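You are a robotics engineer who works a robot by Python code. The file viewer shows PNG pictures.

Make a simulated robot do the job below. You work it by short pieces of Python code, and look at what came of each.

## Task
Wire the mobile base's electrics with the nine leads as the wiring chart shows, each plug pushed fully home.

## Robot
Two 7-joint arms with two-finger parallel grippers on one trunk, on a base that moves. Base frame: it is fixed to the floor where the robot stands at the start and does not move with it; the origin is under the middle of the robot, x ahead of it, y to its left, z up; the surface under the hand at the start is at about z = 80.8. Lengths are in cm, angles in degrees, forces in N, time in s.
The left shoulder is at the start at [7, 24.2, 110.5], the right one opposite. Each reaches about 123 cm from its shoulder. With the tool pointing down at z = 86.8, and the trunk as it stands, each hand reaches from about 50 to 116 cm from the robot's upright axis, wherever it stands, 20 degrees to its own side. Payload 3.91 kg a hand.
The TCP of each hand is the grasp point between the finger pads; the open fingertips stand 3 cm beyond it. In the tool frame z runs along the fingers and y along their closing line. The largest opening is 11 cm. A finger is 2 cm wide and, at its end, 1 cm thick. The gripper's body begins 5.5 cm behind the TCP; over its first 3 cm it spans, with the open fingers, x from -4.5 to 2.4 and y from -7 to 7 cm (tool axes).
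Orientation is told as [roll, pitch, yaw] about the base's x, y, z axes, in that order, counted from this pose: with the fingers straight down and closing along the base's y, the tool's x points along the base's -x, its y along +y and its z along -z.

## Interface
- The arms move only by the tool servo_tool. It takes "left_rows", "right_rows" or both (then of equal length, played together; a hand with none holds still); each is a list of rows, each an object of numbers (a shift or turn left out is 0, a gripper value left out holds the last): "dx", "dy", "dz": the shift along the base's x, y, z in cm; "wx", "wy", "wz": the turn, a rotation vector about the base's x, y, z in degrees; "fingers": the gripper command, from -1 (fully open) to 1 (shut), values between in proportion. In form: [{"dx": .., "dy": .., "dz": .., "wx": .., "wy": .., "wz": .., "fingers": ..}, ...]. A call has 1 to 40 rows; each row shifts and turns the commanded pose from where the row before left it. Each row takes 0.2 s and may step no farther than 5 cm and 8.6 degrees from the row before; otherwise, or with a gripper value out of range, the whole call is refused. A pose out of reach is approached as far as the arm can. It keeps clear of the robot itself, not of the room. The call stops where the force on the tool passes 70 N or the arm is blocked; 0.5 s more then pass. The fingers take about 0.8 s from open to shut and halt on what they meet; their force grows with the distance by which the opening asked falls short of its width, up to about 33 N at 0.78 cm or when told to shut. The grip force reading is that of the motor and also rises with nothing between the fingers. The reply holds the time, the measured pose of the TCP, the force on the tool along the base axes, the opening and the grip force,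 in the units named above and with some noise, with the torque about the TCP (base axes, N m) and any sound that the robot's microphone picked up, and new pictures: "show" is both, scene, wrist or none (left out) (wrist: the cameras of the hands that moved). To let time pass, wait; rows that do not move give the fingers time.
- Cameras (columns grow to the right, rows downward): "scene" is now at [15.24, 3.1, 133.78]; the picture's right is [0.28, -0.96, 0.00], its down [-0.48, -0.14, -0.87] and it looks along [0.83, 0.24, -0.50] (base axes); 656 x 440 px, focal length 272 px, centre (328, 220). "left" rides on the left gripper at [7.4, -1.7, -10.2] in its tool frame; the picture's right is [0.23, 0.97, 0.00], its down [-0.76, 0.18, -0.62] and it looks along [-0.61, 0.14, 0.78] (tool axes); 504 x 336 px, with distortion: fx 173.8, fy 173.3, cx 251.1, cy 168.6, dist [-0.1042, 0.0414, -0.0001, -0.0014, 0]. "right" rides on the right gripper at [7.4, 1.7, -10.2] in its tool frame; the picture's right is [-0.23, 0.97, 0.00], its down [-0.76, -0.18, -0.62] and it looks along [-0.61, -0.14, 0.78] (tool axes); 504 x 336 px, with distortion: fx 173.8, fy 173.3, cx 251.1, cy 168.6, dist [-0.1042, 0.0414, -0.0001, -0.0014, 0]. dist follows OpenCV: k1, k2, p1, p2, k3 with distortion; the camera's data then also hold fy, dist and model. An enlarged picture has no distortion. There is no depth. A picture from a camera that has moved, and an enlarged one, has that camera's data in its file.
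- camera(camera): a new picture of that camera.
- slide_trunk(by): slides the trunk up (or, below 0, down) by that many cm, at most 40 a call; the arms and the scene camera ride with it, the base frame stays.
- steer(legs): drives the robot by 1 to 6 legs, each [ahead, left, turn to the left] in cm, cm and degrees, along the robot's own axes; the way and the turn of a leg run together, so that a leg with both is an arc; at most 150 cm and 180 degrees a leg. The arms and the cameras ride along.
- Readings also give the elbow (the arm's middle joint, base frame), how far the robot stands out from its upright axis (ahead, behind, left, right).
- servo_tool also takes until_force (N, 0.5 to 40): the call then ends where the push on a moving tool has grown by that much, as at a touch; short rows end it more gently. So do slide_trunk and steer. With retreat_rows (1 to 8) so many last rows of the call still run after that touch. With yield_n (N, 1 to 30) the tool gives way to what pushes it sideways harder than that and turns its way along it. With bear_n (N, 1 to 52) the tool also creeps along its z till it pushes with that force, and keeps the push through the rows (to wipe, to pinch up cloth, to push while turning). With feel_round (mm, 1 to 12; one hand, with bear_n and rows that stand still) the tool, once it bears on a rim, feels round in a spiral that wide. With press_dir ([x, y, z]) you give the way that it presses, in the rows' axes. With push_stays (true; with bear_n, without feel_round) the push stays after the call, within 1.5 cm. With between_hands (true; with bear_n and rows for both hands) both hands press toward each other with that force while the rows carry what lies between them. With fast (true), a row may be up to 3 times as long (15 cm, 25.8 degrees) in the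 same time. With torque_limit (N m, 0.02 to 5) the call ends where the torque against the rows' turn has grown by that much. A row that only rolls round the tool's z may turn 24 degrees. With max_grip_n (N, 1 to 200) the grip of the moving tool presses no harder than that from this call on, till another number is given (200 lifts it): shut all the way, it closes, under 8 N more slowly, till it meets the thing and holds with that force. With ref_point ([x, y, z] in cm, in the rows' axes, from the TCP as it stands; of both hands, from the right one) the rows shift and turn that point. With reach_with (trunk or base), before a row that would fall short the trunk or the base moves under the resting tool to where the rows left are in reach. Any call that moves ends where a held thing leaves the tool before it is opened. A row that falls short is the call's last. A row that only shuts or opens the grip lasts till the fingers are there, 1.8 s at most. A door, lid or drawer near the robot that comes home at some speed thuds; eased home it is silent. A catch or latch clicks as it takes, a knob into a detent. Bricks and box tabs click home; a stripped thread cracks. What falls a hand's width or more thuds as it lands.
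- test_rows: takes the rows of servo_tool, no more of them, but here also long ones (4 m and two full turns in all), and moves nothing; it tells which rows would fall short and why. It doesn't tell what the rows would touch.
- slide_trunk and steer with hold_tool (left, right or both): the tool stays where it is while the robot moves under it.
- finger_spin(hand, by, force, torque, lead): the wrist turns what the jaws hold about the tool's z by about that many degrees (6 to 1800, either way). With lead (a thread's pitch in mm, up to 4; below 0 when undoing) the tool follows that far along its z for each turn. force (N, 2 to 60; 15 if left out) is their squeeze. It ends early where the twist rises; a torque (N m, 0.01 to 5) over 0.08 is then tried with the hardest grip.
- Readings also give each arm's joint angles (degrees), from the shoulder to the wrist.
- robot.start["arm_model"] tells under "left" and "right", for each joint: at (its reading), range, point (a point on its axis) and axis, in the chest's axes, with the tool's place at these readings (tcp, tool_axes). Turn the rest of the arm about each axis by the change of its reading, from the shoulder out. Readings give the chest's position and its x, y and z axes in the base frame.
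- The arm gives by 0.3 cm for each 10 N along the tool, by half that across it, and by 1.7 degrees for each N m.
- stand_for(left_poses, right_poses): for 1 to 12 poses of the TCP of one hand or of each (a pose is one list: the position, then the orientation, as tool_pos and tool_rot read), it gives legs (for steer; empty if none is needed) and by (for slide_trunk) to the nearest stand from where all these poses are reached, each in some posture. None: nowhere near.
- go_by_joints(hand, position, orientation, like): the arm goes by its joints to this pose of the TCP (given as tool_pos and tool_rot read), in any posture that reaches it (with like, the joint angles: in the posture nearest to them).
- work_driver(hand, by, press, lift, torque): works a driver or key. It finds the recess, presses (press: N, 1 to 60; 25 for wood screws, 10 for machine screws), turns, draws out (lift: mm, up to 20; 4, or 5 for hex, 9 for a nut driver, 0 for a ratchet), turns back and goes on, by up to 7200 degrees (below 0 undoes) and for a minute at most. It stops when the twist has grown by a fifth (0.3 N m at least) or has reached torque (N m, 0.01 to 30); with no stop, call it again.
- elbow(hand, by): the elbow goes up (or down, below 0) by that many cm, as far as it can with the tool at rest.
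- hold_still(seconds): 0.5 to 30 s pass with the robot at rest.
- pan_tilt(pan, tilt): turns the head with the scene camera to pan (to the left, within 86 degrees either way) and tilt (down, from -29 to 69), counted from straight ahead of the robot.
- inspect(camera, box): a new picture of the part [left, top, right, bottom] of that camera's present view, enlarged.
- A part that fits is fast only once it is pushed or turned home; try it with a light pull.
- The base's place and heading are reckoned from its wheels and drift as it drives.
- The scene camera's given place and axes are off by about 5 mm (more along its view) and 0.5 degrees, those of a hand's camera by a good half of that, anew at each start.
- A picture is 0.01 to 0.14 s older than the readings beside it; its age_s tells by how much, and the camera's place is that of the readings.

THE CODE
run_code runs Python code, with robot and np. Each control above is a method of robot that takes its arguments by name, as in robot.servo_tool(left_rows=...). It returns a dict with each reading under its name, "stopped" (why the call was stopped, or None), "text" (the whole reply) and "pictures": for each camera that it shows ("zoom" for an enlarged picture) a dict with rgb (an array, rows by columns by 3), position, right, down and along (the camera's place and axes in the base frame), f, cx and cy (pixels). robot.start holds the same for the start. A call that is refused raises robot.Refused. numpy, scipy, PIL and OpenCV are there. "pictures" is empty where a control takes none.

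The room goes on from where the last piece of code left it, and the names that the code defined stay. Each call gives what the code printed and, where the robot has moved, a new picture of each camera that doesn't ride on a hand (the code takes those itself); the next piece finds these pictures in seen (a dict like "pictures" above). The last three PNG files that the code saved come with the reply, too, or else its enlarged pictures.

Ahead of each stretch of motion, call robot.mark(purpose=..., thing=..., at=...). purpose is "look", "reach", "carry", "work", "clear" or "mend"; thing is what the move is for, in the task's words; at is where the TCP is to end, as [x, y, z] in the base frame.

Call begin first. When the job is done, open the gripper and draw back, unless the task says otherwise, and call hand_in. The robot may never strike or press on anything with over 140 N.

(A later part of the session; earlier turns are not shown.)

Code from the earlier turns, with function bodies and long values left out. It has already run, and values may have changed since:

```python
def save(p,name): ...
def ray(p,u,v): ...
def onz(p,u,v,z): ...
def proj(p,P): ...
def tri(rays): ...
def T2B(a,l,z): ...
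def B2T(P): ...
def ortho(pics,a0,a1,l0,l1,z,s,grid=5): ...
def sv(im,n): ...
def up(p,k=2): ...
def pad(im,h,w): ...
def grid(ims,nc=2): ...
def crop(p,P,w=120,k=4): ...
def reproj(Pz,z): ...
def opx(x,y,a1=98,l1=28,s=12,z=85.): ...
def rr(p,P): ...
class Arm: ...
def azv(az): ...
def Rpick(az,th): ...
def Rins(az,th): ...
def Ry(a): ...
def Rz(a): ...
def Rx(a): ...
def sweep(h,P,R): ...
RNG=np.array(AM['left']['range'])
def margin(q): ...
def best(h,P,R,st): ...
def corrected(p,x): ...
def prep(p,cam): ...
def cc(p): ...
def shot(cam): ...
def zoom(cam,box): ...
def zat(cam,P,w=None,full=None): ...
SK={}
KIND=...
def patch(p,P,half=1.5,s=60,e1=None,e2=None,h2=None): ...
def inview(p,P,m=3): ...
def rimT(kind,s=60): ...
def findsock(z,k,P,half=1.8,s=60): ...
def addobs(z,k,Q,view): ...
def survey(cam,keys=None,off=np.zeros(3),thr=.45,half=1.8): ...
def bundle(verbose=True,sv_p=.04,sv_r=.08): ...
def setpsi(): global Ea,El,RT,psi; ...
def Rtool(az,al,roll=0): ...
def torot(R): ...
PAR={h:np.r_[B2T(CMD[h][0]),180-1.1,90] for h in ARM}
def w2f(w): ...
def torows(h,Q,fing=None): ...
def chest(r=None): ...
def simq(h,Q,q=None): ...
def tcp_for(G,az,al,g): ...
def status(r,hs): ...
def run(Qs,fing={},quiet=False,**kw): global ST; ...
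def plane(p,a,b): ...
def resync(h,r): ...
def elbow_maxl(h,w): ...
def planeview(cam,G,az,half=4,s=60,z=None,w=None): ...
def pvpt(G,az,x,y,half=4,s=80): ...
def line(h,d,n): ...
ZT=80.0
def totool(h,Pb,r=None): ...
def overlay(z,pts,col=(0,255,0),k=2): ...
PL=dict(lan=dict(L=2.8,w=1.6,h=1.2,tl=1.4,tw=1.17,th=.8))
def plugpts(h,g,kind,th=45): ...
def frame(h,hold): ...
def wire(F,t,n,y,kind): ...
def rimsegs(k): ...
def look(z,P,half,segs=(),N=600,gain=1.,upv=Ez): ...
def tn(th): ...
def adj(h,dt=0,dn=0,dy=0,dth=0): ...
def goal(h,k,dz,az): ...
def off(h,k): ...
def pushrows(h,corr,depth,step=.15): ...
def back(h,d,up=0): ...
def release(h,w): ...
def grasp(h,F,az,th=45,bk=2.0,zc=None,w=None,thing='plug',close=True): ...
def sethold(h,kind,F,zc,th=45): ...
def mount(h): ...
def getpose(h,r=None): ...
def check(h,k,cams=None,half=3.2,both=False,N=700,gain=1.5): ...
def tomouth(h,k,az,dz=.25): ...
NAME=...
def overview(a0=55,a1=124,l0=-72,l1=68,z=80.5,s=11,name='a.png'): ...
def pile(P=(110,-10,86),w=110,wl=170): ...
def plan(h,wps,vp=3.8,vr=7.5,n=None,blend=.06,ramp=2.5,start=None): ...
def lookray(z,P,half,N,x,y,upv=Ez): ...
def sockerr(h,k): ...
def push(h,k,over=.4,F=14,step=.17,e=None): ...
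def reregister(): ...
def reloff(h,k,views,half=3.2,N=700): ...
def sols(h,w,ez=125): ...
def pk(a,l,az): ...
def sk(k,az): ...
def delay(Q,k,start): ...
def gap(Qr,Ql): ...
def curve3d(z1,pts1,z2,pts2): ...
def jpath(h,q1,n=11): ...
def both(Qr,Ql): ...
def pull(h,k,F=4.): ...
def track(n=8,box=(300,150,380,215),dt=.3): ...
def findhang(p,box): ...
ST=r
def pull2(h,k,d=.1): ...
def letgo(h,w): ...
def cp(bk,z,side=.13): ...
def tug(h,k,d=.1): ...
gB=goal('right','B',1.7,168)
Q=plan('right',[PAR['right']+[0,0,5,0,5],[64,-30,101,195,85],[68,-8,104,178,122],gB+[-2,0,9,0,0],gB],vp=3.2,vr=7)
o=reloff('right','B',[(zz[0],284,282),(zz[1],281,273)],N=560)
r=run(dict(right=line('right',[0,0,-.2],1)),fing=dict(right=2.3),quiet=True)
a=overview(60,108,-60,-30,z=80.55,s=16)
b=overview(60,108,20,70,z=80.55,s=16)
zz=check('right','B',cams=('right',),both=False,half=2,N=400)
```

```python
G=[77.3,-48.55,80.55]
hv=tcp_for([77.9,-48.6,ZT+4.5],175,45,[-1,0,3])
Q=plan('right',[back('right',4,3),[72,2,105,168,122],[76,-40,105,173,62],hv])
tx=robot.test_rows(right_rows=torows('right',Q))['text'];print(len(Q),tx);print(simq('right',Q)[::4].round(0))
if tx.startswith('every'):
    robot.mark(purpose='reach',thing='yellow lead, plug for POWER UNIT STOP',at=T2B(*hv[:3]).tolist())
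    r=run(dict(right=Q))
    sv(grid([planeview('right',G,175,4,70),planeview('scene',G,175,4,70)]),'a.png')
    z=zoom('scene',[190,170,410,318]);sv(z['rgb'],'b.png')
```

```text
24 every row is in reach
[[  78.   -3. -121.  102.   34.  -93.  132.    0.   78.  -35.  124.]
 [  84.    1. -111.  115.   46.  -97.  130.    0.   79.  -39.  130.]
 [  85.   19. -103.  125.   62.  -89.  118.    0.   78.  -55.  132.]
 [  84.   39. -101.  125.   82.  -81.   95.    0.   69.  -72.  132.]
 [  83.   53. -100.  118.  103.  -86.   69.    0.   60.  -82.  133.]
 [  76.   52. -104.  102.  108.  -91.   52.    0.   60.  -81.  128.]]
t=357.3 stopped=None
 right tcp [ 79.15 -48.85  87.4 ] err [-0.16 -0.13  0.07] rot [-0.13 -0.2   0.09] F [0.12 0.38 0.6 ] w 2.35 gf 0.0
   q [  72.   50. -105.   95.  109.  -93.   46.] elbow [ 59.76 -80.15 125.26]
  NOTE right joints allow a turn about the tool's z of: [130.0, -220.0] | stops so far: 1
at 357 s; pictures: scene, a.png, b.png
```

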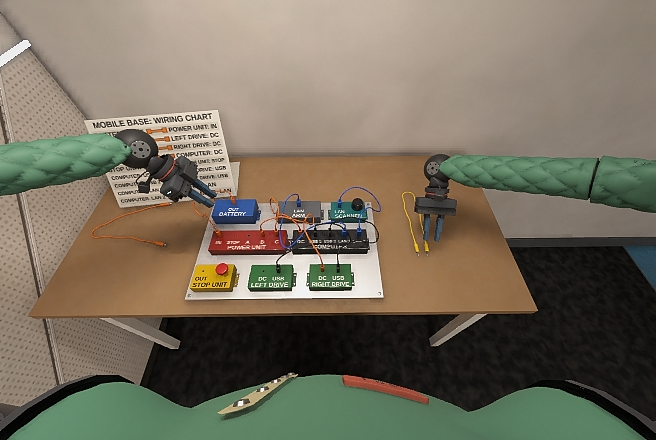

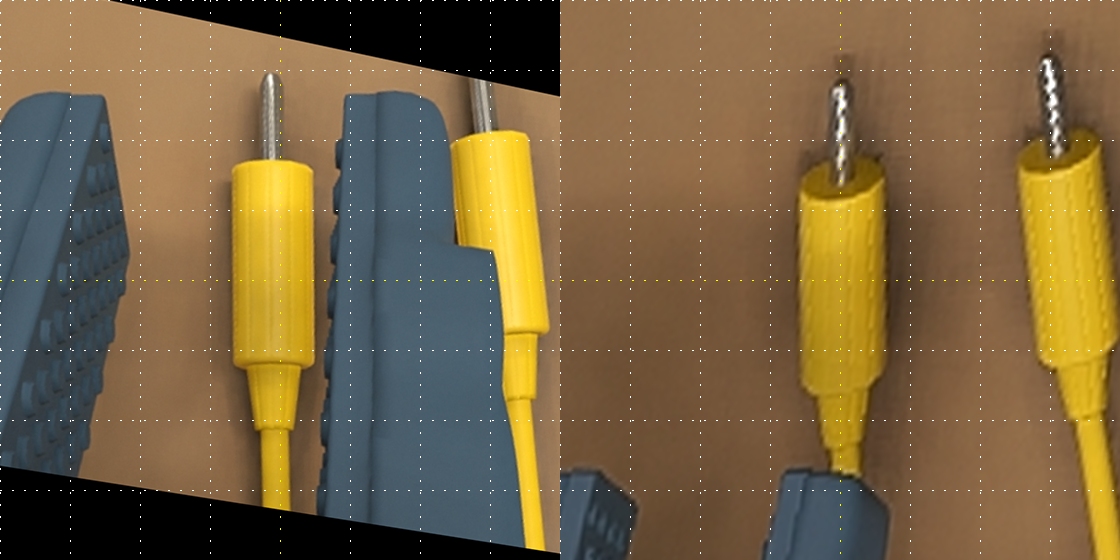

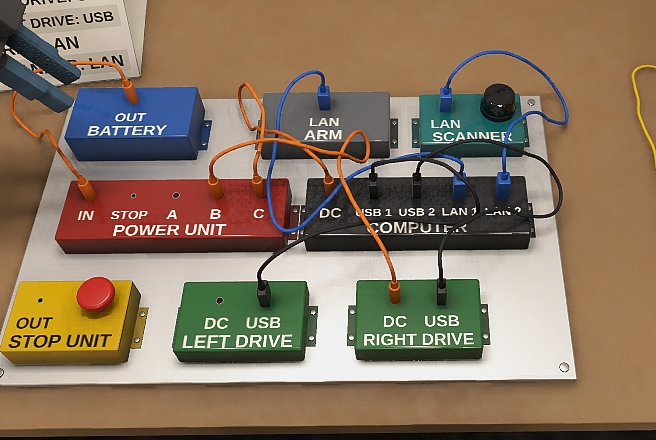

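```python
PL['jack']=dict(L=2.85,w=1.15,h=1.15,tl=1.4,tw=.33,th=.33)
print(KIND)
F=B2T(pvpt(G,175,272,170,4,70));print(F)
r=grasp('right',F,175.4,45,bk=1.95,w=1.9,thing='yellow lead, plug for POWER UNIT STOP')
sethold('right','jack',F,80.58,45)
zz=check('right',None,both=True,N=560)
```

```text
{'BAT': 'dc', 'ARM': 'lan', 'SCAN': 'lan', 'IN': 'dc', 'STOP': 'jack', 'A': 'dc', 'B': 'dc', 'C': 'dc', 'CDC': 'dc', 'U1': 'usb', 'U2': 'usb', 'L1': 'lan', 'L2': 'lan', 'SO': 'jack', 'LDC': 'dc', 'LU': 'usb', 'RDC': 'dc', 'RU': 'usb'}
[ 75.72 -48.53  80.55]
t=360.5 stopped=stopped in row 7 (right hand): the force on the tool changed by as much as was asked; the commanded pose now lies on the row's line, as far along as the tool got
 right tcp [ 79.04 -48.73  82.94] err [-0.05  0.09  0.36] rot [-0.26 -0.09  0.16] F [-0.96  0.62  0.5 ] w 1.93 gf 0.1
   q [  69.   48. -105.   91.  107.  -91.   43.] elbow [ 60.38 -79.19 122.73]
  NOTE right joints allow a turn about the tool's z of: [130.0, -210.0] | stops so far: 1 | stopped in row 7 (right hand): the force on the tool changed by as much as was asked; the commanded pose now lies on the row's line, as far along as the tool got
corner [ 77.63 -48.63  80.11]
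t=361.2 stopped=None
 right tcp [ 79.   -48.88  82.91] err [-0.03 -0.15 -0.03] rot [0.21 0.04 0.03] F [-0.32 -0.    0.6 ] w 1.00 gf 32.8
   q [  69.   49. -105.   91.  107.  -91.   43.] elbow [ 60.31 -79.15 122.87]
  NOTE right joints allow a turn about the tool's z of: [130.0, -210.0] | stops so far: 1
hold [0.69 0.05 3.98]
at 361 s; pictures: scene, b.png
```

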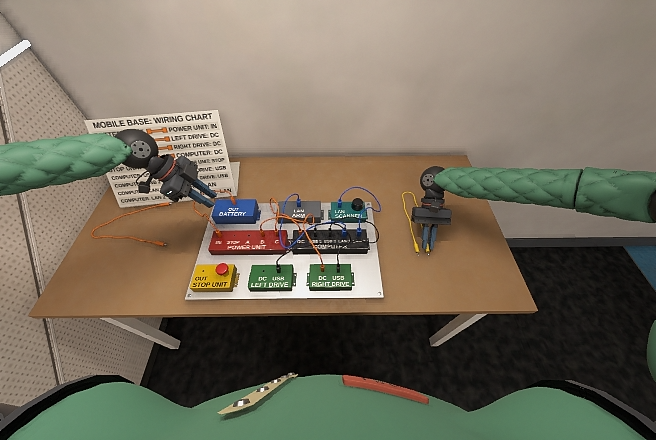

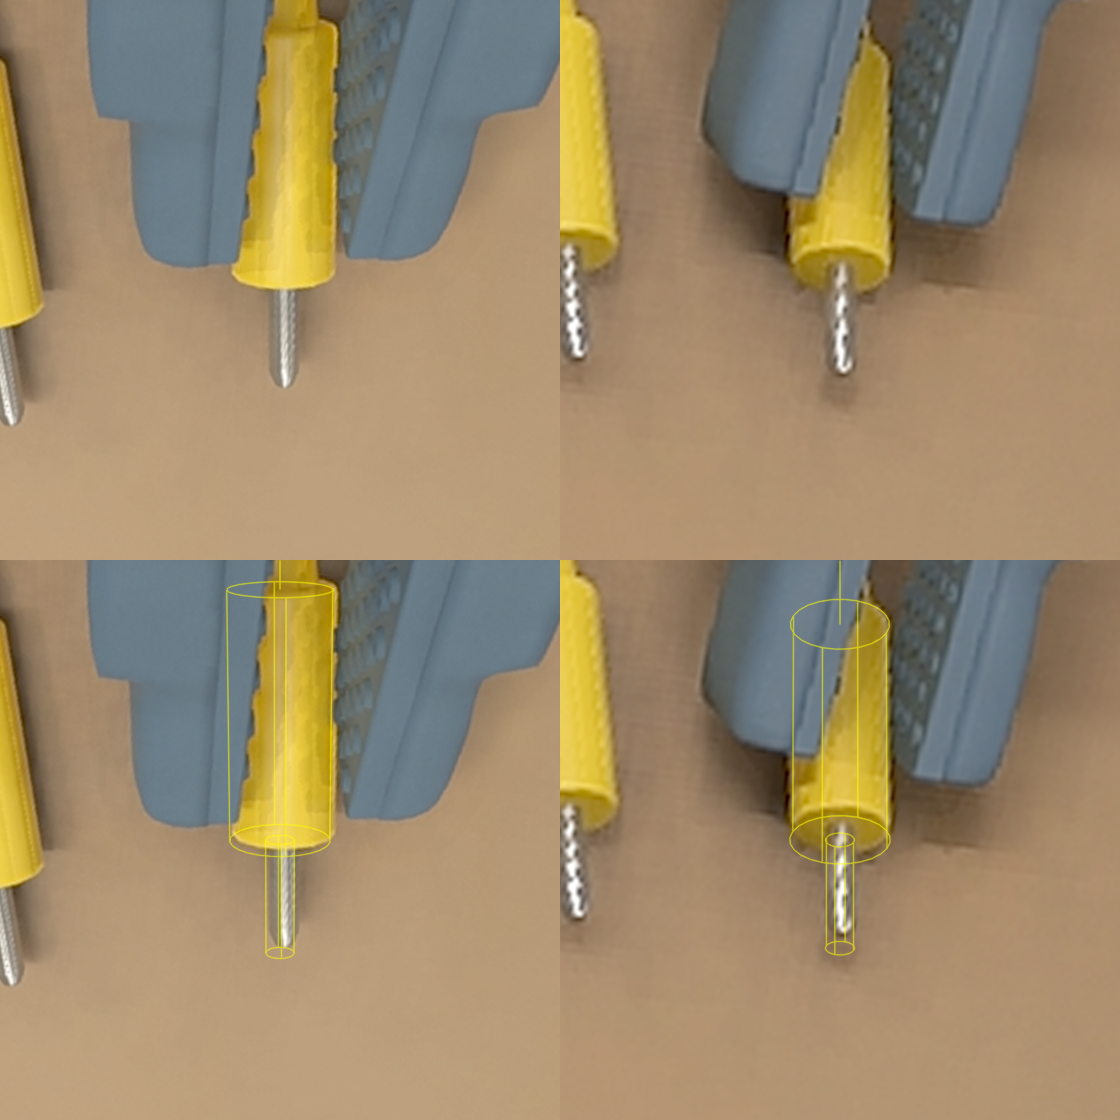

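```python
adj('right',dt=-.1)
hvL=tcp_for([77.9,-45.2,ZT+5],180,45,[-1,0,3])
Ql=plan('left',[[81,-6,107,130,98],[79,-40,103,172,54],hvL])
wR=np.array([88,-66,90,178,75.])
Qr=plan('right',[PAR['right']+[.5,-1,3,0,4],wR],vp=2.2,vr=4)
print(both(Qr,Ql),len(Qr));print(simq('left',Ql)[::3].round(0))
# later carry
gS=goal('left','SO',2.2,112);print(gS)
Q2=plan('left',[[79,-44,106,175,65],[74,-10,110,140,115],gS+[0,0,12,0,0],gS],start=hvL);print(len(Q2),simq('left',np.vstack([Ql,Q2]))[len(Ql)::3].round(0),max(elbow_maxl('left',w) for w in Q2))
```

```text
23 gap 21.0 elbow 58.0 every row is in reach
True 13
[[  84.   72. -106.  115.  103.  -51.  -53.    0.   47.   58.  135.]
 [  89.   64. -109.  123.   84.  -53.  -14.    0.   54.   55.  136.]
 [  91.   51. -108.  125.   77.  -65.   22.    0.   64.   47.  137.]
 [  92.   34. -106.  118.   85.  -77.   45.    0.   74.   34.  138.]
 [  89.   20. -105.  106.   98.  -84.   58.    0.   79.   22.  136.]
 [  85.    8. -102.   91.  112.  -88.   67.    0.   80.   11.  132.]
 [  78.    1. -102.   77.  118.  -88.   69.    0.   79.    4.  125.]
 [  70.   -4. -103.   65.  119.  -87.   66.    0.   77.   -1.  119.]]
[ 67.37  22.23  89.98 112.   132.  ]
29 [[  71.   -4. -103.   65.  119.  -87.   66.    0.   77.   -1.  119.]
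 [  79.   -1. -103.   78.  115.  -84.   73.    0.   79.    2.  127.]
 [  88.    4. -103.   92.  108.  -81.   77.    0.   81.    7.  135.]
 [  94.   16. -106.  111.   92.  -75.   75.    0.   80.   18.  140.]
 [  98.   30. -111.  128.   73.  -68.   72.    0.   75.   31.  143.]
 [  98.   48. -115.  139.   56.  -58.   60.    0.   66.   45.  142.]
 [  99.   66. -123.  142.   53.  -45.   38.    0.   52.   56.  140.]
 [ 104.   84. -132.  138.   71.  -33.   -3.    0.   36.   61.  137.]
 [ 103.   94. -135.  131.   98.  -32.  -45.    0.   27.   62.  135.]
 [  97.   86. -142.  124.  105.  -19.  -57.    0.   34.   61.  136.]] 61.94883562218429
at 361 s; pictures: scene
```

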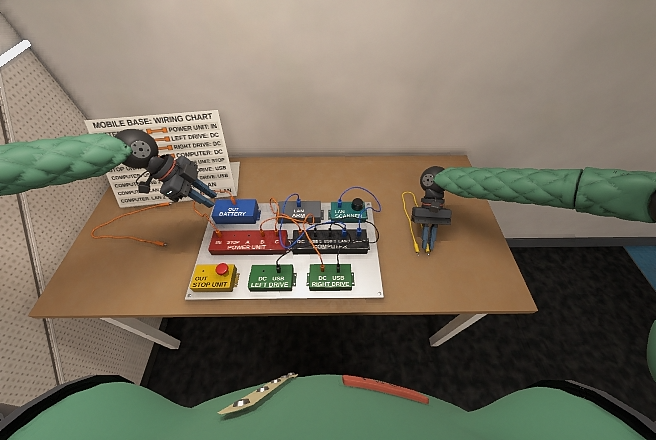

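```python
robot.mark(purpose='reach',thing='yellow lead, plug for STOP UNIT OUT',at=T2B(*hvL[:3]).tolist())
r=run(dict(left=Ql,right=Qr))
G=[77.3,-45.2,80.55]
sv(grid([planeview('left',G,180,4,70),planeview('scene',G,180,4,70)]),'a.png')
sv(up(shot('left'),2),'b.png')
```

```text
t=367.0 stopped=None
 left tcp [ 79.46 -45.23  87.88] err [ 0.14 -0.03  0.05] rot [0.24 0.13 0.  ] F [-0.19  0.06  0.4 ] w 2.43 gf 0.0
   q [  70.   -4. -103.   66.  119.  -87.   67.] elbow [ 76.38  -0.3  118.46]
 right tcp [ 88.06 -66.16  89.95] err [ 0.06 -0.16 -0.05] rot [ 0.3  -0.06  0.1 ] F [ 0.16 -0.47 -0.1 ] w 1.00 gf 33.1
   q [  76.   63. -101.   94.   89.  -79.   32.] elbow [ 51.5  -87.24 129.77]
  NOTE left joints allow a turn about the tool's z of: [240.0, -120.0] | right joints allow a turn about the tool's z of: [140.0, -200.0] | stops so far: 1
at 367 s; pictures: scene, a.png, b.png
```

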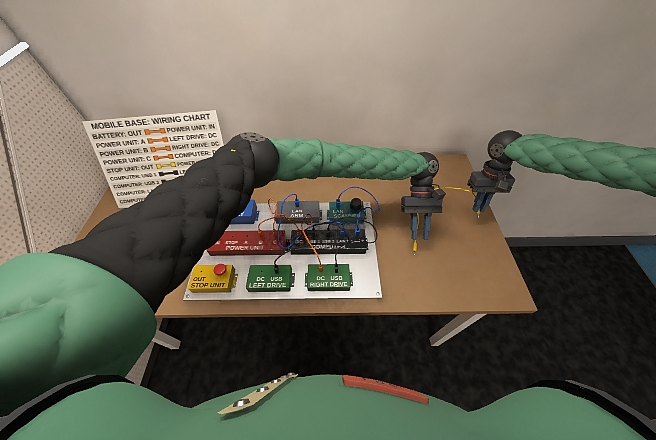

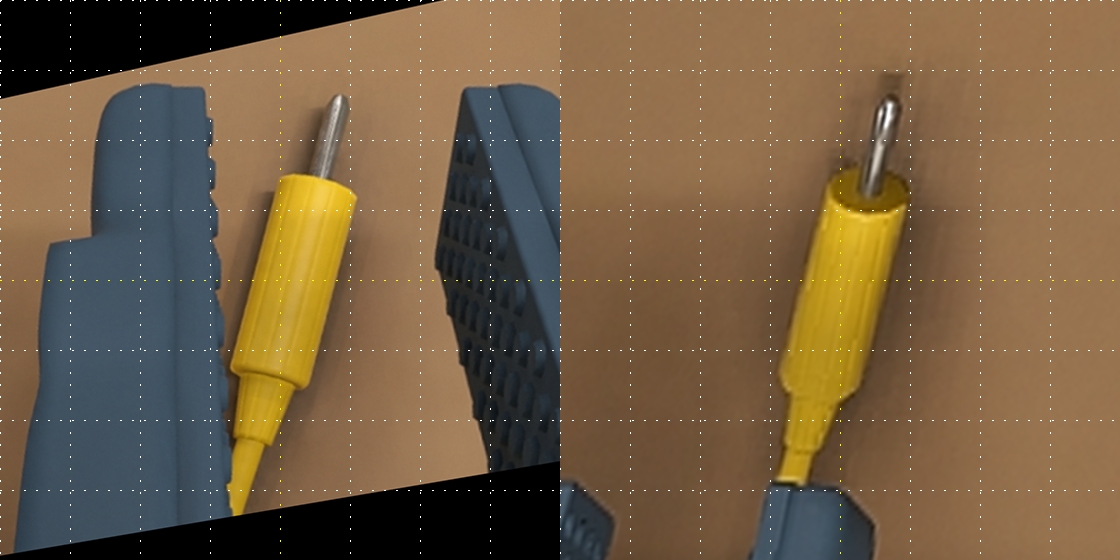

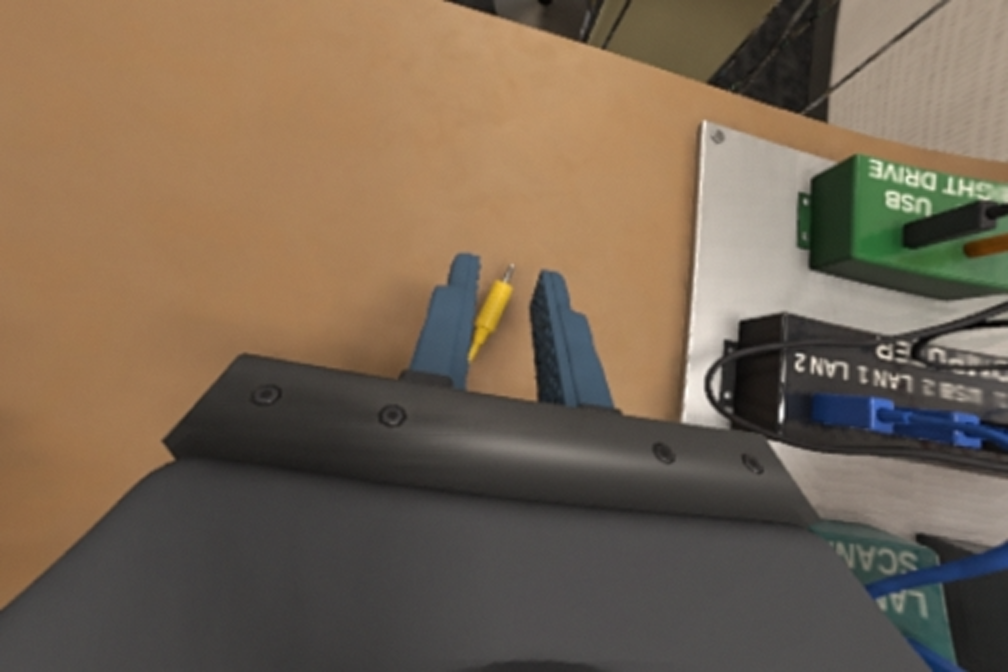

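```python
F=B2T(pvpt(G,180,317,192,4,70));az=165.7;print(F)
w=tcp_for([*(F[:2]-1.95*azv(az)[:2]),ZT],az,45,[-1,0,3])
if both(np.array([PAR['right']]),plan('left',[w])):
    r=grasp('left',F,az,45,bk=1.95,thing='yellow lead, plug for STOP UNIT OUT')
    sethold('left','jack',F,80.58,45)
    zz=check('left',None,both=True,N=560)
```

```text
[ 76.04 -44.67  80.55]
4 gap 17.0 elbow -1.0 every row is in reach
t=370.4 stopped=stopped in row 7 (left hand): the force on the tool changed by as much as was asked; the commanded pose now lies on the row's line, as far along as the tool got
 left tcp [ 79.38 -45.63  82.93] err [ 0.14 -0.17  0.35] rot [0.26 0.14 0.33] F [ 0.22 -0.28  0.4 ] w 2.43 gf 0.0
   q [  68.  -10. -107.   57.  115.  -94.   53.] elbow [ 74.69  -5.37 116.6 ]
  NOTE left joints allow a turn about the tool's z of: [220.0, -130.0] | stops so far: 1 | stopped in row 7 (left hand): the force on the tool changed by as much as was asked; the commanded pose now lies on the row's line, as far along as the tool got
corner [ 78.   -45.27  80.1 ]
t=370.9 stopped=None
 left tcp [ 79.43 -45.65  83.02] err [ 0.05 -0.02  0.09] rot [-0.28  0.03 -0.53] F [0.19 0.26 1.3 ] w 0.97 gf 32.4
   q [  68.  -10. -107.   56.  115.  -94.   52.] elbow [ 74.25  -5.9  116.59]
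  NOTE left joints allow a turn about the tool's z of: [220.0, -130.0] | stops so far: 1
hold [0.75 0.02 4.22]
at 371 s; pictures: scene, b.png
```

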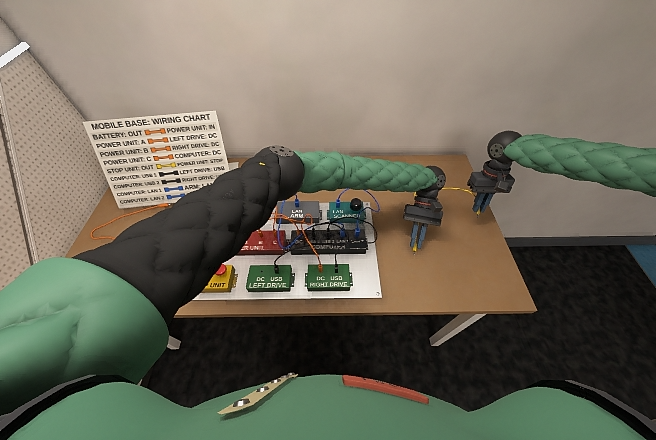

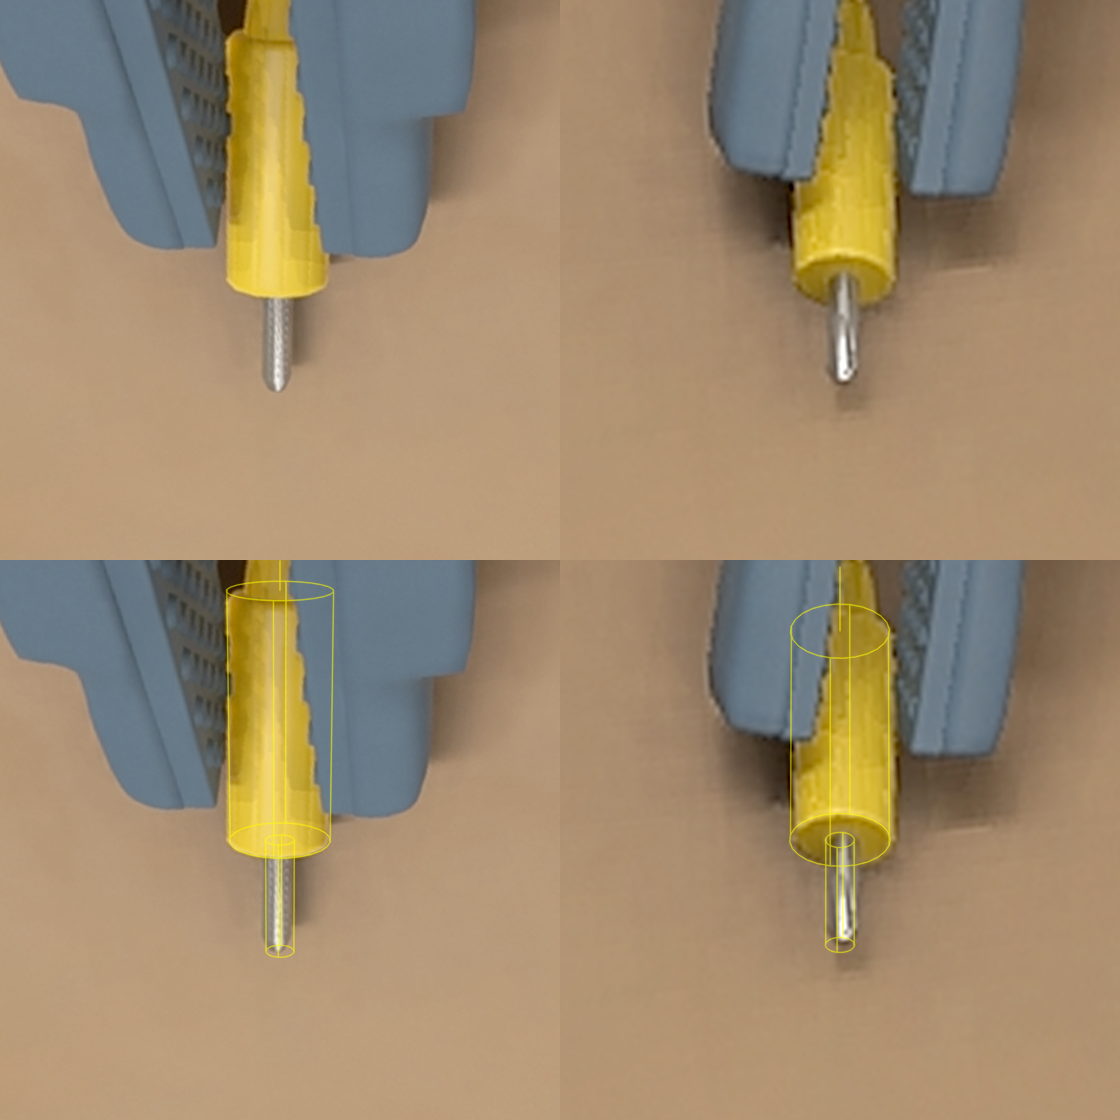

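```python
for azS in (112,125):
    gS=goal('left','SO',2.2,azS)
    Ql=plan('left',[PAR['left']+[0,0,5,0,2],[80,-42,103,163,60],[81,-25,111,155,78],[78,8,109,130,106],gS+[1.5,0,10,2,-4],gS],vp=3.6)
    n=len(Ql)
    Qr=plan('right',[[87,-65,101,180,80],[84,-48,113,185,88],[82,-19,113,197,102],[76,-3,104,205,122]],n=n)
    print(azS,both(Qr,Ql));print(np.round([np.linalg.norm(a[:3]-b[:3]) for a,b in zip(Qr,Ql)]))
    print(simq('left',Ql)[-13::3].round(0));print(simq('right',Qr)[::5].round(0))
```

```text
31 gap 17.0 elbow 61.0 every row is in reach
112 True
[23. 23. 23. 23. 22. 21. 21. 21. 22. 22. 23. 24. 25. 26. 27. 27. 28. 29. 30. 30. 31. 32. 32. 33. 33. 34. 34. 33. 32. 31. 31.]
[[  94.   54. -106.  129.   78.  -71.   35.    0.   62.   48.  139.]
 [  92.   71. -108.  133.   74.  -59.   15.    0.   49.   56.  138.]
 [  86.   86. -112.  133.   80.  -40.  -14.    0.   35.   60.  136.]
 [  80.   91. -118.  127.  104.  -26.  -53.    0.   30.   61.  136.]
 [  76.   87. -122.  122.  119.  -18.  -73.    0.   33.   61.  135.]]
[[  76.   62. -101.   93.   89.  -79.   33.    0.   53.  -88.  129.]
 [  82.   66.  -98.  105.   88.  -84.   37.    0.   50.  -90.  133.]
 [  87.   63.  -95.  116.   88.  -86.   48.    0.   53.  -89.  135.]
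 [  88.   53.  -94.  122.   84.  -85.   59.    0.   60.  -83.  135.]
 [  87.   40.  -94.  123.   76.  -83.   68.    0.   69.  -74.  135.]
 [  84.   27.  -97.  124.   60.  -80.   78.    0.   75.  -64.  132.]
 [  79.   18. -102.  123.   41.  -80.   86.    0.   77.  -56.  127.]]
31 gap 17.0 elbow 61.0 every row is in reach
125 True
[23. 23. 23. 23. 22. 21. 21. 21. 22. 22. 23. 24. 25. 26. 27. 27. 28. 29. 30. 31. 31. 32. 32. 33. 33. 34. 34. 33. 31. 31. 31.]
[[  94.   54. -106.  129.   78.  -71.   35.    0.   62.   48.  139.]
 [  91.   71. -108.  133.   74.  -59.   17.    0.   49.   56.  138.]
 [  85.   87. -112.  135.   70.  -39.    1.    0.   34.   61.  136.]
 [  79.   93. -118.  131.   79.  -19.  -21.    0.   28.   61.  136.]
 [  75.   89. -123.  126.   83.   -9.  -30.    0.   32.   61.  135.]]
[[  76.   62. -101.   93.   89.  -79.   33.    0.   53.  -88.  129.]
 [  82.   66.  -98.  105.   88.  -84.   37.    0.   50.  -90.  133.]
 [  87.   63.  -95.  116.   88.  -86.   48.    0.   53.  -89.  135.]
 [  88.   53.  -94.  122.   84.  -85.   59.    0.   60.  -83.  135.]
 [  87.   40.  -94.  123.   76.  -83.   68.    0.   69.  -74.  135.]
 [  84.   27.  -97.  124.   60.  -80.   78.    0.   75.  -64.  132.]
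 [  79.   18. -102.  123.   41.  -80.   86.    0.   77.  -56.  127.]]
at 371 s; pictures: scene
```

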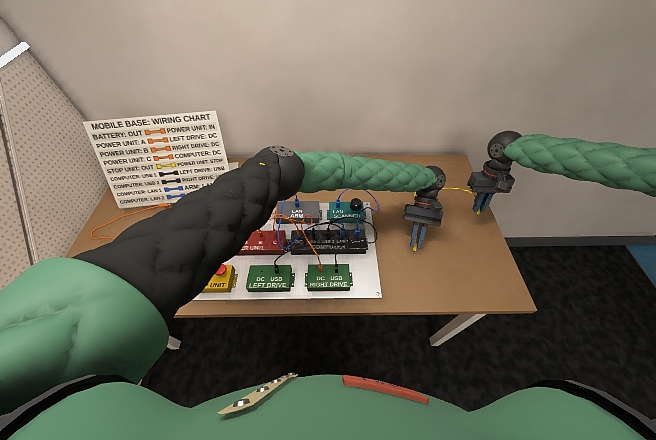

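```python
gS=goal('left','SO',2.2,103)
Ql=plan('left',[PAR['left']+[0,0,5,0,2],[80,-42,103,163,60],[81,-25,111,153,78],[78,7,109,124,106],gS+[1.5,0,10,2,-4],gS],vp=3.6)
n=len(Ql)
Qr=plan('right',[[87,-65,101,180,80],[84,-47,113,185,88],[82,-11,112,198,104],[77,1,102,207,122]],n=n-2)
ok=both(Qr,Ql);Qe=np.vstack([Qr,Qr[-1:],Qr[-1:]]);print(np.round([np.linalg.norm(a[:3]-b[:3]) for a,b in zip(Qe,Ql)]),gap(Qr,Ql));print(simq('left',Ql)[-1].round(0))
if ok and gap(Qr,Ql).min()>=16 and max(elbow_maxl('left',w) for w in Ql)<63.5:
    robot.mark(purpose='carry',thing='yellow lead to STOP UNIT OUT',at=T2B(*gS[:3]).tolist())
    r=run(dict(left=Ql,right=Qr))
    zz=check('left','SO',cams=('left','right','scene'),both=True,N=560)
```

```text
31 gap 15.0 elbow 61.0 every row is in reach
[23. 23. 23. 22. 22. 20. 19. 19. 19. 19. 20. 20. 20. 20. 21. 21. 22. 22. 22. 23. 23. 23. 24. 24. 25. 25. 25. 25. 25. 26. 27.] [17. 17. 17. 17. 17. 16. 15. 15. 15. 16. 17. 18. 18. 19. 20. 21. 21. 22. 22. 22. 22. 22. 22. 23. 23. 23. 23. 23. 23. 24. 25.]
[  75.   86. -119.  120.  125.  -26.  -84.    0.   34.   60.  135.]
at 371 s; pictures: scene
```

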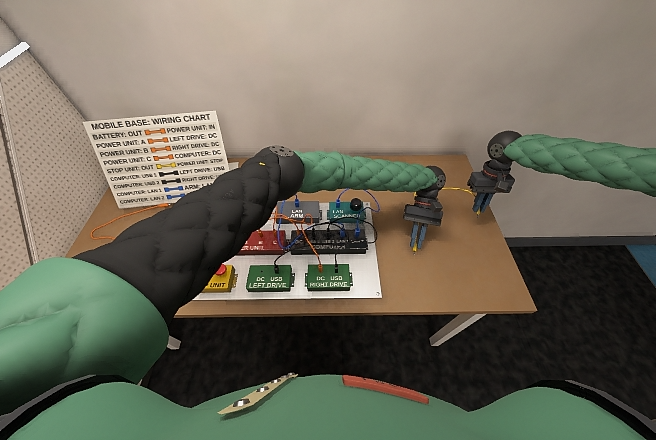

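```python
Qr=plan('right',[[87,-68,102,180,80],[84,-49,113,185,88],[82,-11,112,198,104],[77,1,102,207,122]],n=n)
ok=both(Qr,Ql);print(np.round([np.linalg.norm(a[:3]-b[:3]) for a,b in zip(Qr,Ql)]),gap(Qr,Ql))
if ok and gap(Qr,Ql).min()>=16:
    robot.mark(purpose='carry',thing='yellow lead to STOP UNIT OUT',at=T2B(*gS[:3]).tolist())
    r=run(dict(left=Ql,right=Qr))
    zz=check('left','SO',cams=('left','right','scene'),both=True,N=560)
```

```text
31 gap 18.0 elbow 61.0 every row is in reach
[23. 23. 24. 25. 25. 24. 23. 23. 23. 23. 24. 24. 25. 25. 26. 26. 27. 27. 28. 28. 28. 29. 29. 29. 30. 30. 30. 29. 28. 27. 27.] [18. 18. 19. 20. 20. 20. 19. 19. 20. 20. 21. 22. 23. 24. 25. 26. 26. 27. 27. 27. 28. 28. 28. 28. 28. 29. 28. 27. 26. 25. 25.]
t=378.3 stopped=None
 left tcp [67.56 22.77 90.1 ] err [ 0.06 -0.11  0.06] rot [ 0.16 -0.22  0.09] F [ 0.28  0.54 -1.2 ] w 0.97 gf 33.1
   q [  74.   87. -117.  122.  119.  -26.  -77.] elbow [ 33.36  61.69 133.99]
 right tcp [ 77.04   0.77 101.95] err [ 0.04 -0.23 -0.05] rot [-0.05 -0.07  0.  ] F [-0.45  0.25 -0.1 ] w 1.01 gf 33.6
   q [  78.   16. -102.  120.   40.  -78.   84.] elbow [ 76.75 -52.84 125.99]
  NOTE left joints allow a turn about the tool's z of: [90.0, -260.0] | right joints allow a turn about the tool's z of: [150.0, -200.0] | stops so far: 1
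front - socket [ 0.08 -0.1   2.26] axis [  0.22   0.16 -57.3 ] y [55.81 12.98  0.25]
at 378 s; pictures: scene, b.png
```

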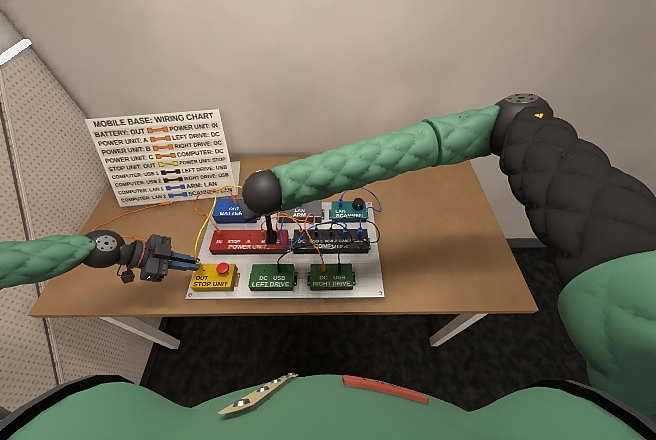

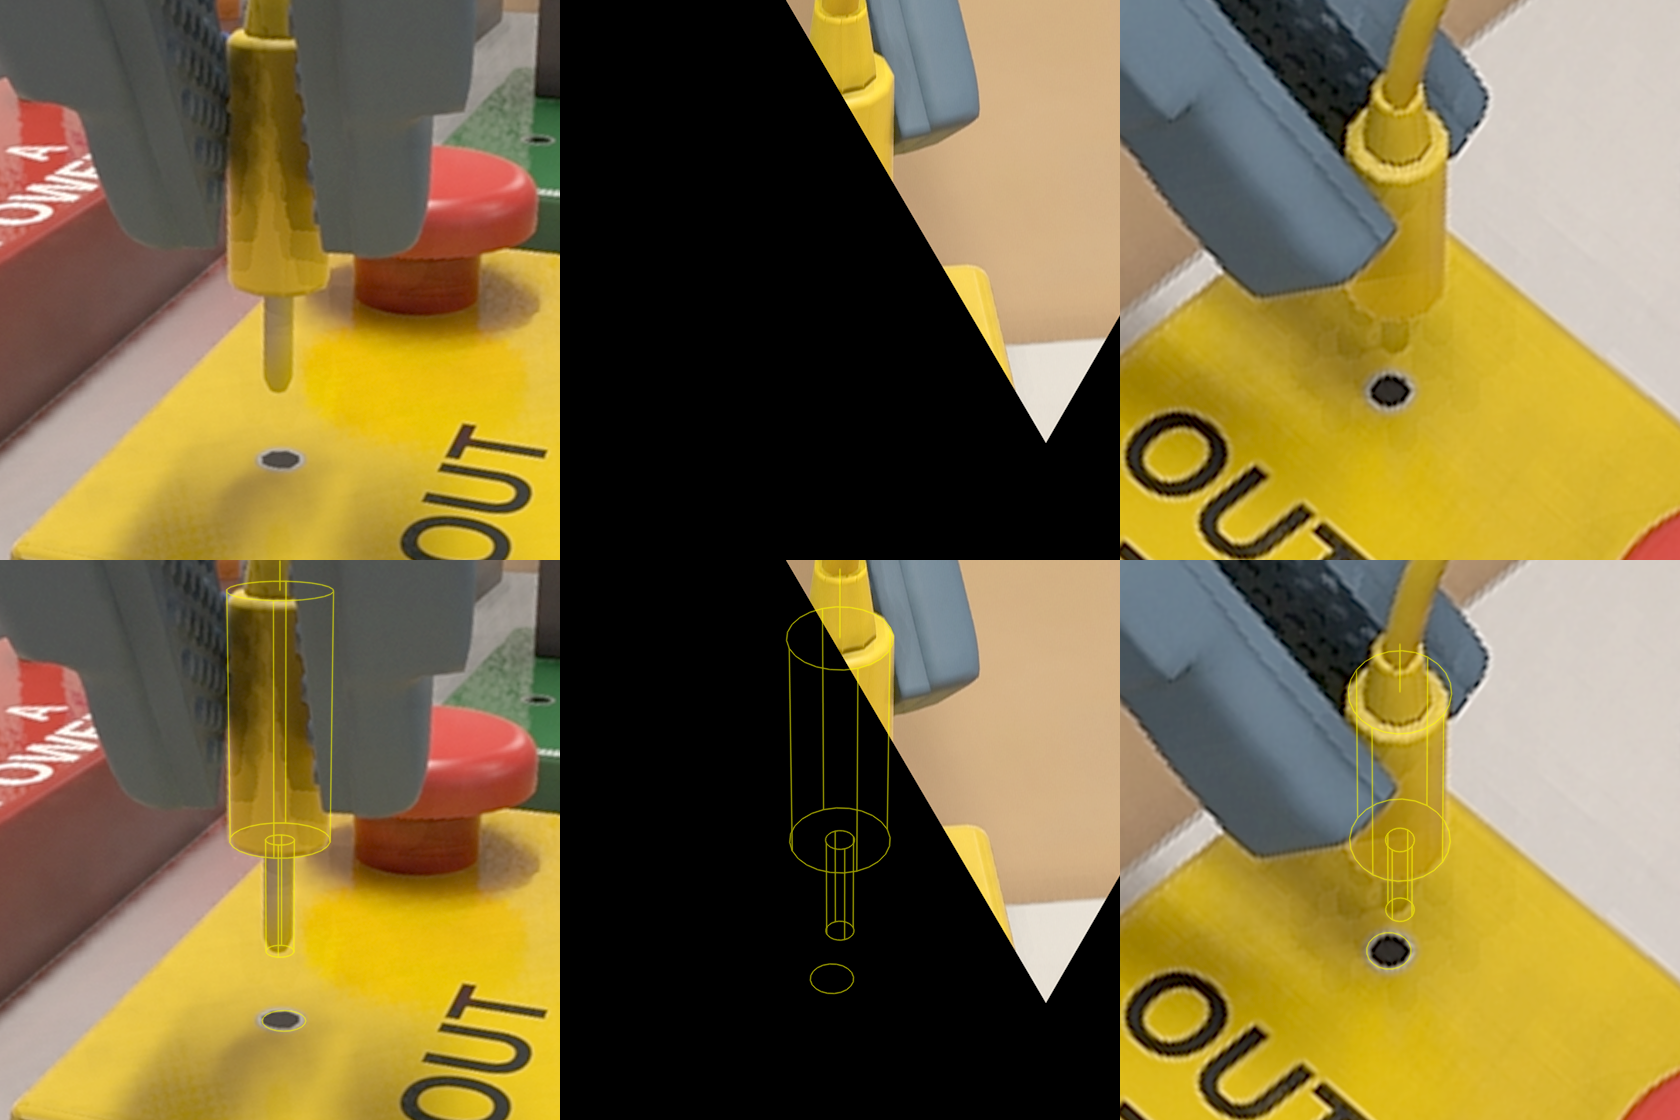

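```python
o=reloff('left','SO',[(zz[0],278.5,280.5),(zz[2],274,269.5)],N=560);print(o)
r=push('left','SO',e=np.r_[off('left','SO')[:2]-o,0],step=.19)
zz=check('left','SO',cams=('left','scene'),both=True,half=2.4,N=500)
```

```text
[ 0.04 -0.04]
offset [ 0.04 -0.04  2.26]
t=381.6 stopped=None
 left tcp [67.51 22.84 87.84] err [ 0.05 -0.08  0.45] rot [-0.56 -0.51  0.2 ] F [ 1.77 -0.04 11.  ] w 0.97 gf 32.8
   q [  75.   85. -121.  120.  124.  -23.  -84.] elbow [ 34.81  61.53 133.52]
  NOTE left joints allow a turn about the tool's z of: [90.0, -260.0] | heard: snap | stops so far: 1
after push [ 0.06 -0.07  0.02]
front - socket [ 0.06 -0.07  0.02] axis [  0.51  -0.56 -57.29] y [55.78 13.09  0.37]
at 382 s; pictures: scene, b.png
```

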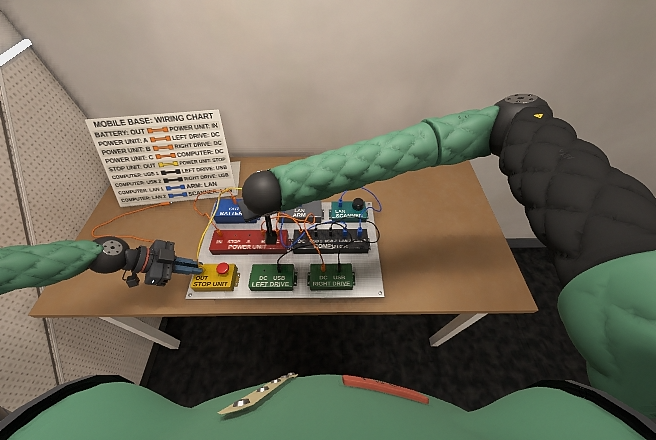

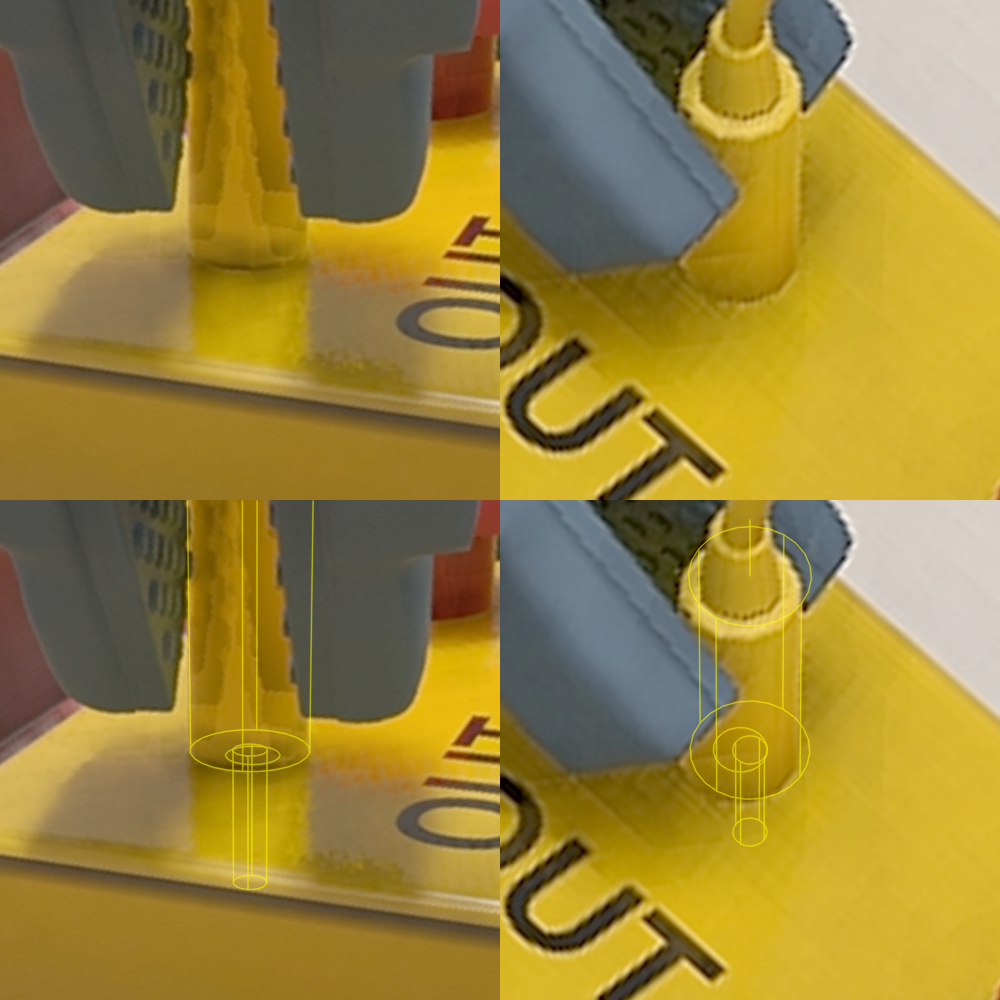

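```python
r=tug('left','SO',d=.2)
zz=check('left','SO',cams=('left',),both=True,half=2,N=450)
gT=goal('right','STOP',2.2,200);print(gT)
wL=np.array([73,32,97,112,120.])
Ql=plan('left',[back('left',4,2),wL])
Qr=delay(plan('right',[gT+[-.5,-1.5,7,2,-3],gT],vp=2.6),2,PAR['right'])
print(both(Qr,Ql),gap(Qr,Ql),simq('left',Ql)[-1].round(0),simq('right',Qr)[-1].round(0))
hvO=tcp_for([80,40,ZT+4.5],256,45,[-1,0,3])
Q2=plan('left',[[78,36,97,185,85],hvO],start=wL);print(len(Q2),simq('left',np.vstack([Ql,Q2]))[len(Ql)::3].round(0),max(elbow_maxl('left',w) for w in Q2))
sv(up(shot('right'),2),'c.png')
```

```text
pull force [ 3.22 -1.76 -7.9 ] off [ 0.11 -0.07  0.09] []
front - socket [ 0.11 -0.07  0.09] axis [  0.43   0.23 -57.3 ] y [55.79 13.07  0.47]
[ 78.1   12.76  89.74 200.   135.  ]
12 gap 19.0 elbow 62.0 every row is in reach
True [26. 26. 26. 25. 24. 23. 21. 20. 19. 19. 19. 19.] [  84.   91. -113.  120.  100.  -42.  -50.    0.   30.   62.  136.] [  68.    2. -109.  102.   18.  -78.   97.    0.   75.  -39.  116.]
25 [[  84.   91. -113.  120.   98.  -42.  -48.    0.   30.   62.  136.]
 [  84.   90. -112.  122.   81.  -46.  -17.    0.   31.   62.  135.]
 [  85.   87. -112.  121.   73.  -56.    9.    0.   34.   62.  135.]
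 [  86.   83. -111.  118.   76.  -66.   28.    0.   38.   61.  135.]
 [  86.   79. -111.  112.   85.  -73.   42.    0.   41.   60.  135.]
 [  84.   77. -111.  104.   97.  -74.   52.    0.   43.   60.  134.]
 [  80.   75. -111.   95.  111.  -73.   58.    0.   44.   59.  133.]
 [  76.   75. -110.   88.  128.  -69.   61.    0.   44.   59.  132.]
 [  72.   75. -109.   85.  139.  -66.   61.    0.   44.   59.  131.]] 62.33334014550571
at 382 s; pictures: scene, b.png, c.png
```

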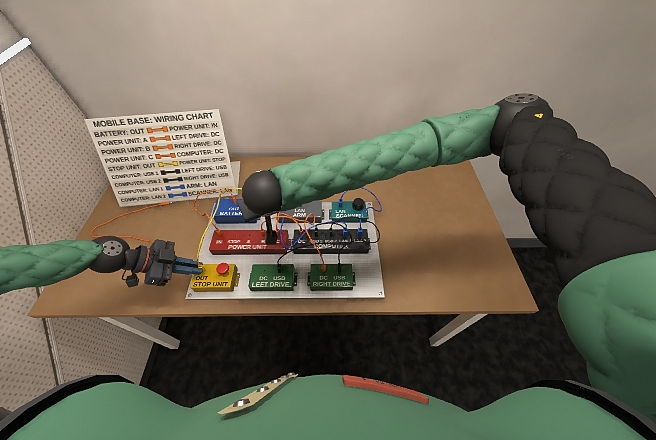

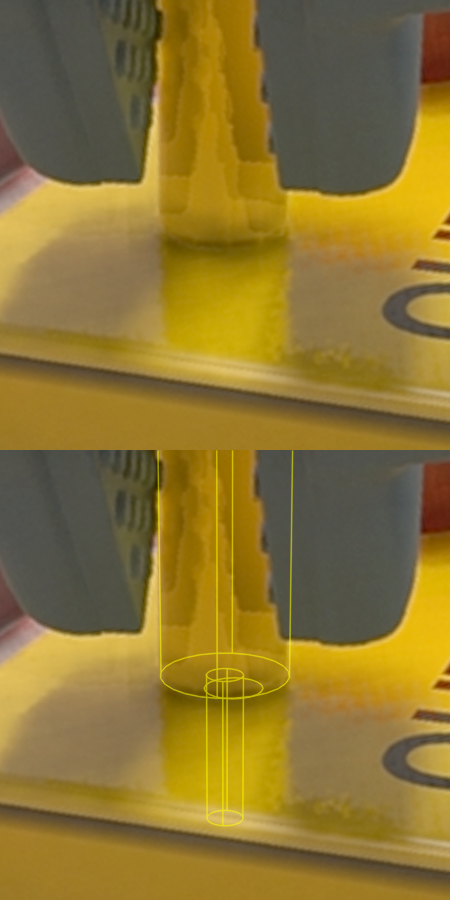

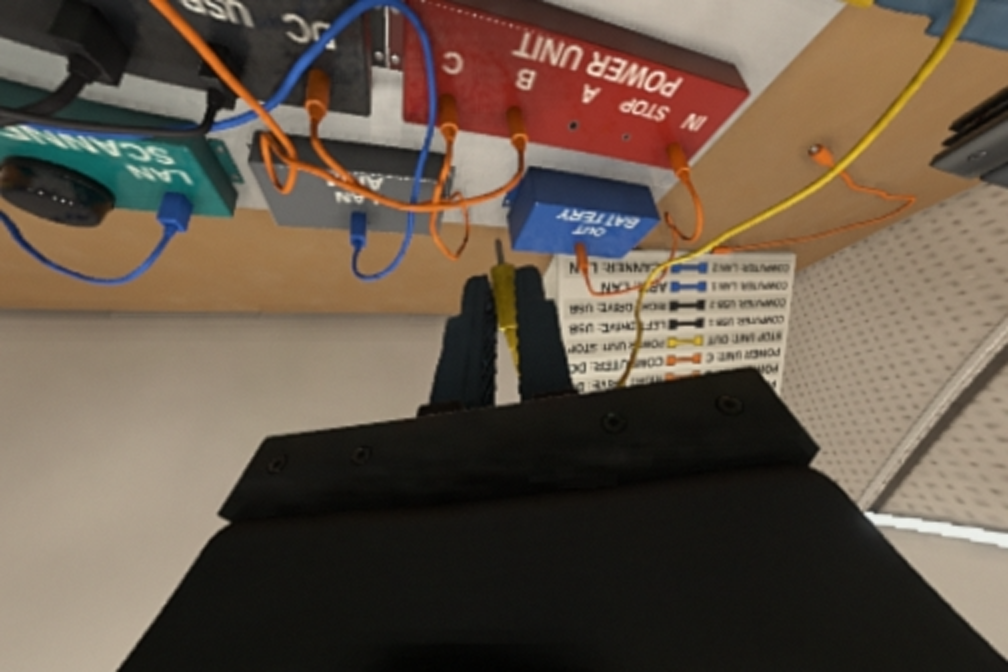

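```python
robot.mark(purpose='clear',thing=NAME['SO'],at=T2B(*wL[:3]).tolist())
r=run(dict(left=line('left',[0,0,-.35],1)),fing=dict(left=2.4),quiet=True)
zz=check('left','SO',cams=('left',),both=False,half=2,N=450);sv(look(zz[0],SK['SO']+[0,0,.8],2,N=450,gain=1.3),'c.png')
Ql=plan('left',[back('left',4,2),wL])
robot.mark(purpose='carry',thing='yellow lead to POWER UNIT STOP',at=T2B(*gT[:3]).tolist())
r=run(dict(left=Ql,right=Qr))
zz=check('right','STOP',cams=('right','left'),both=True,N=560)
```

```text
front - socket [-0.12  0.01 -0.01] axis [  0.34  -0.32 -57.3 ] y [55.9  12.58  0.26]
t=386.1 stopped=None
 left tcp [73.05 31.95 97.04] err [ 0.05 -0.05  0.04] rot [-0.36 -0.33 -0.15] F [-0.75 -0.39  0.2 ] w 2.40 gf 0.1
   q [  82.   92. -112.  121.   99.  -42.  -50.] elbow [ 29.43  62.35 135.82]
 right tcp [78.23 12.46 89.66] err [ 0.13 -0.3  -0.08] rot [ 0.2  -0.    0.17] F [ 0.06  0.51 -0.2 ] w 1.01 gf 33.1
   q [  68.    2. -109.  103.   17.  -78.   97.] elbow [ 75.46 -39.92 116.49]
  NOTE left joints allow a turn about the tool's z of: [120.0, -220.0] | right joints allow a turn about the tool's z of: [130.0, -310.0] | stops so far: 1
front - socket [ 0.13 -0.28  2.12] axis [  0.    0.2 -57.3] y [-19.76  53.78   0.18]
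at 386 s; pictures: scene, c.png, b.png
```

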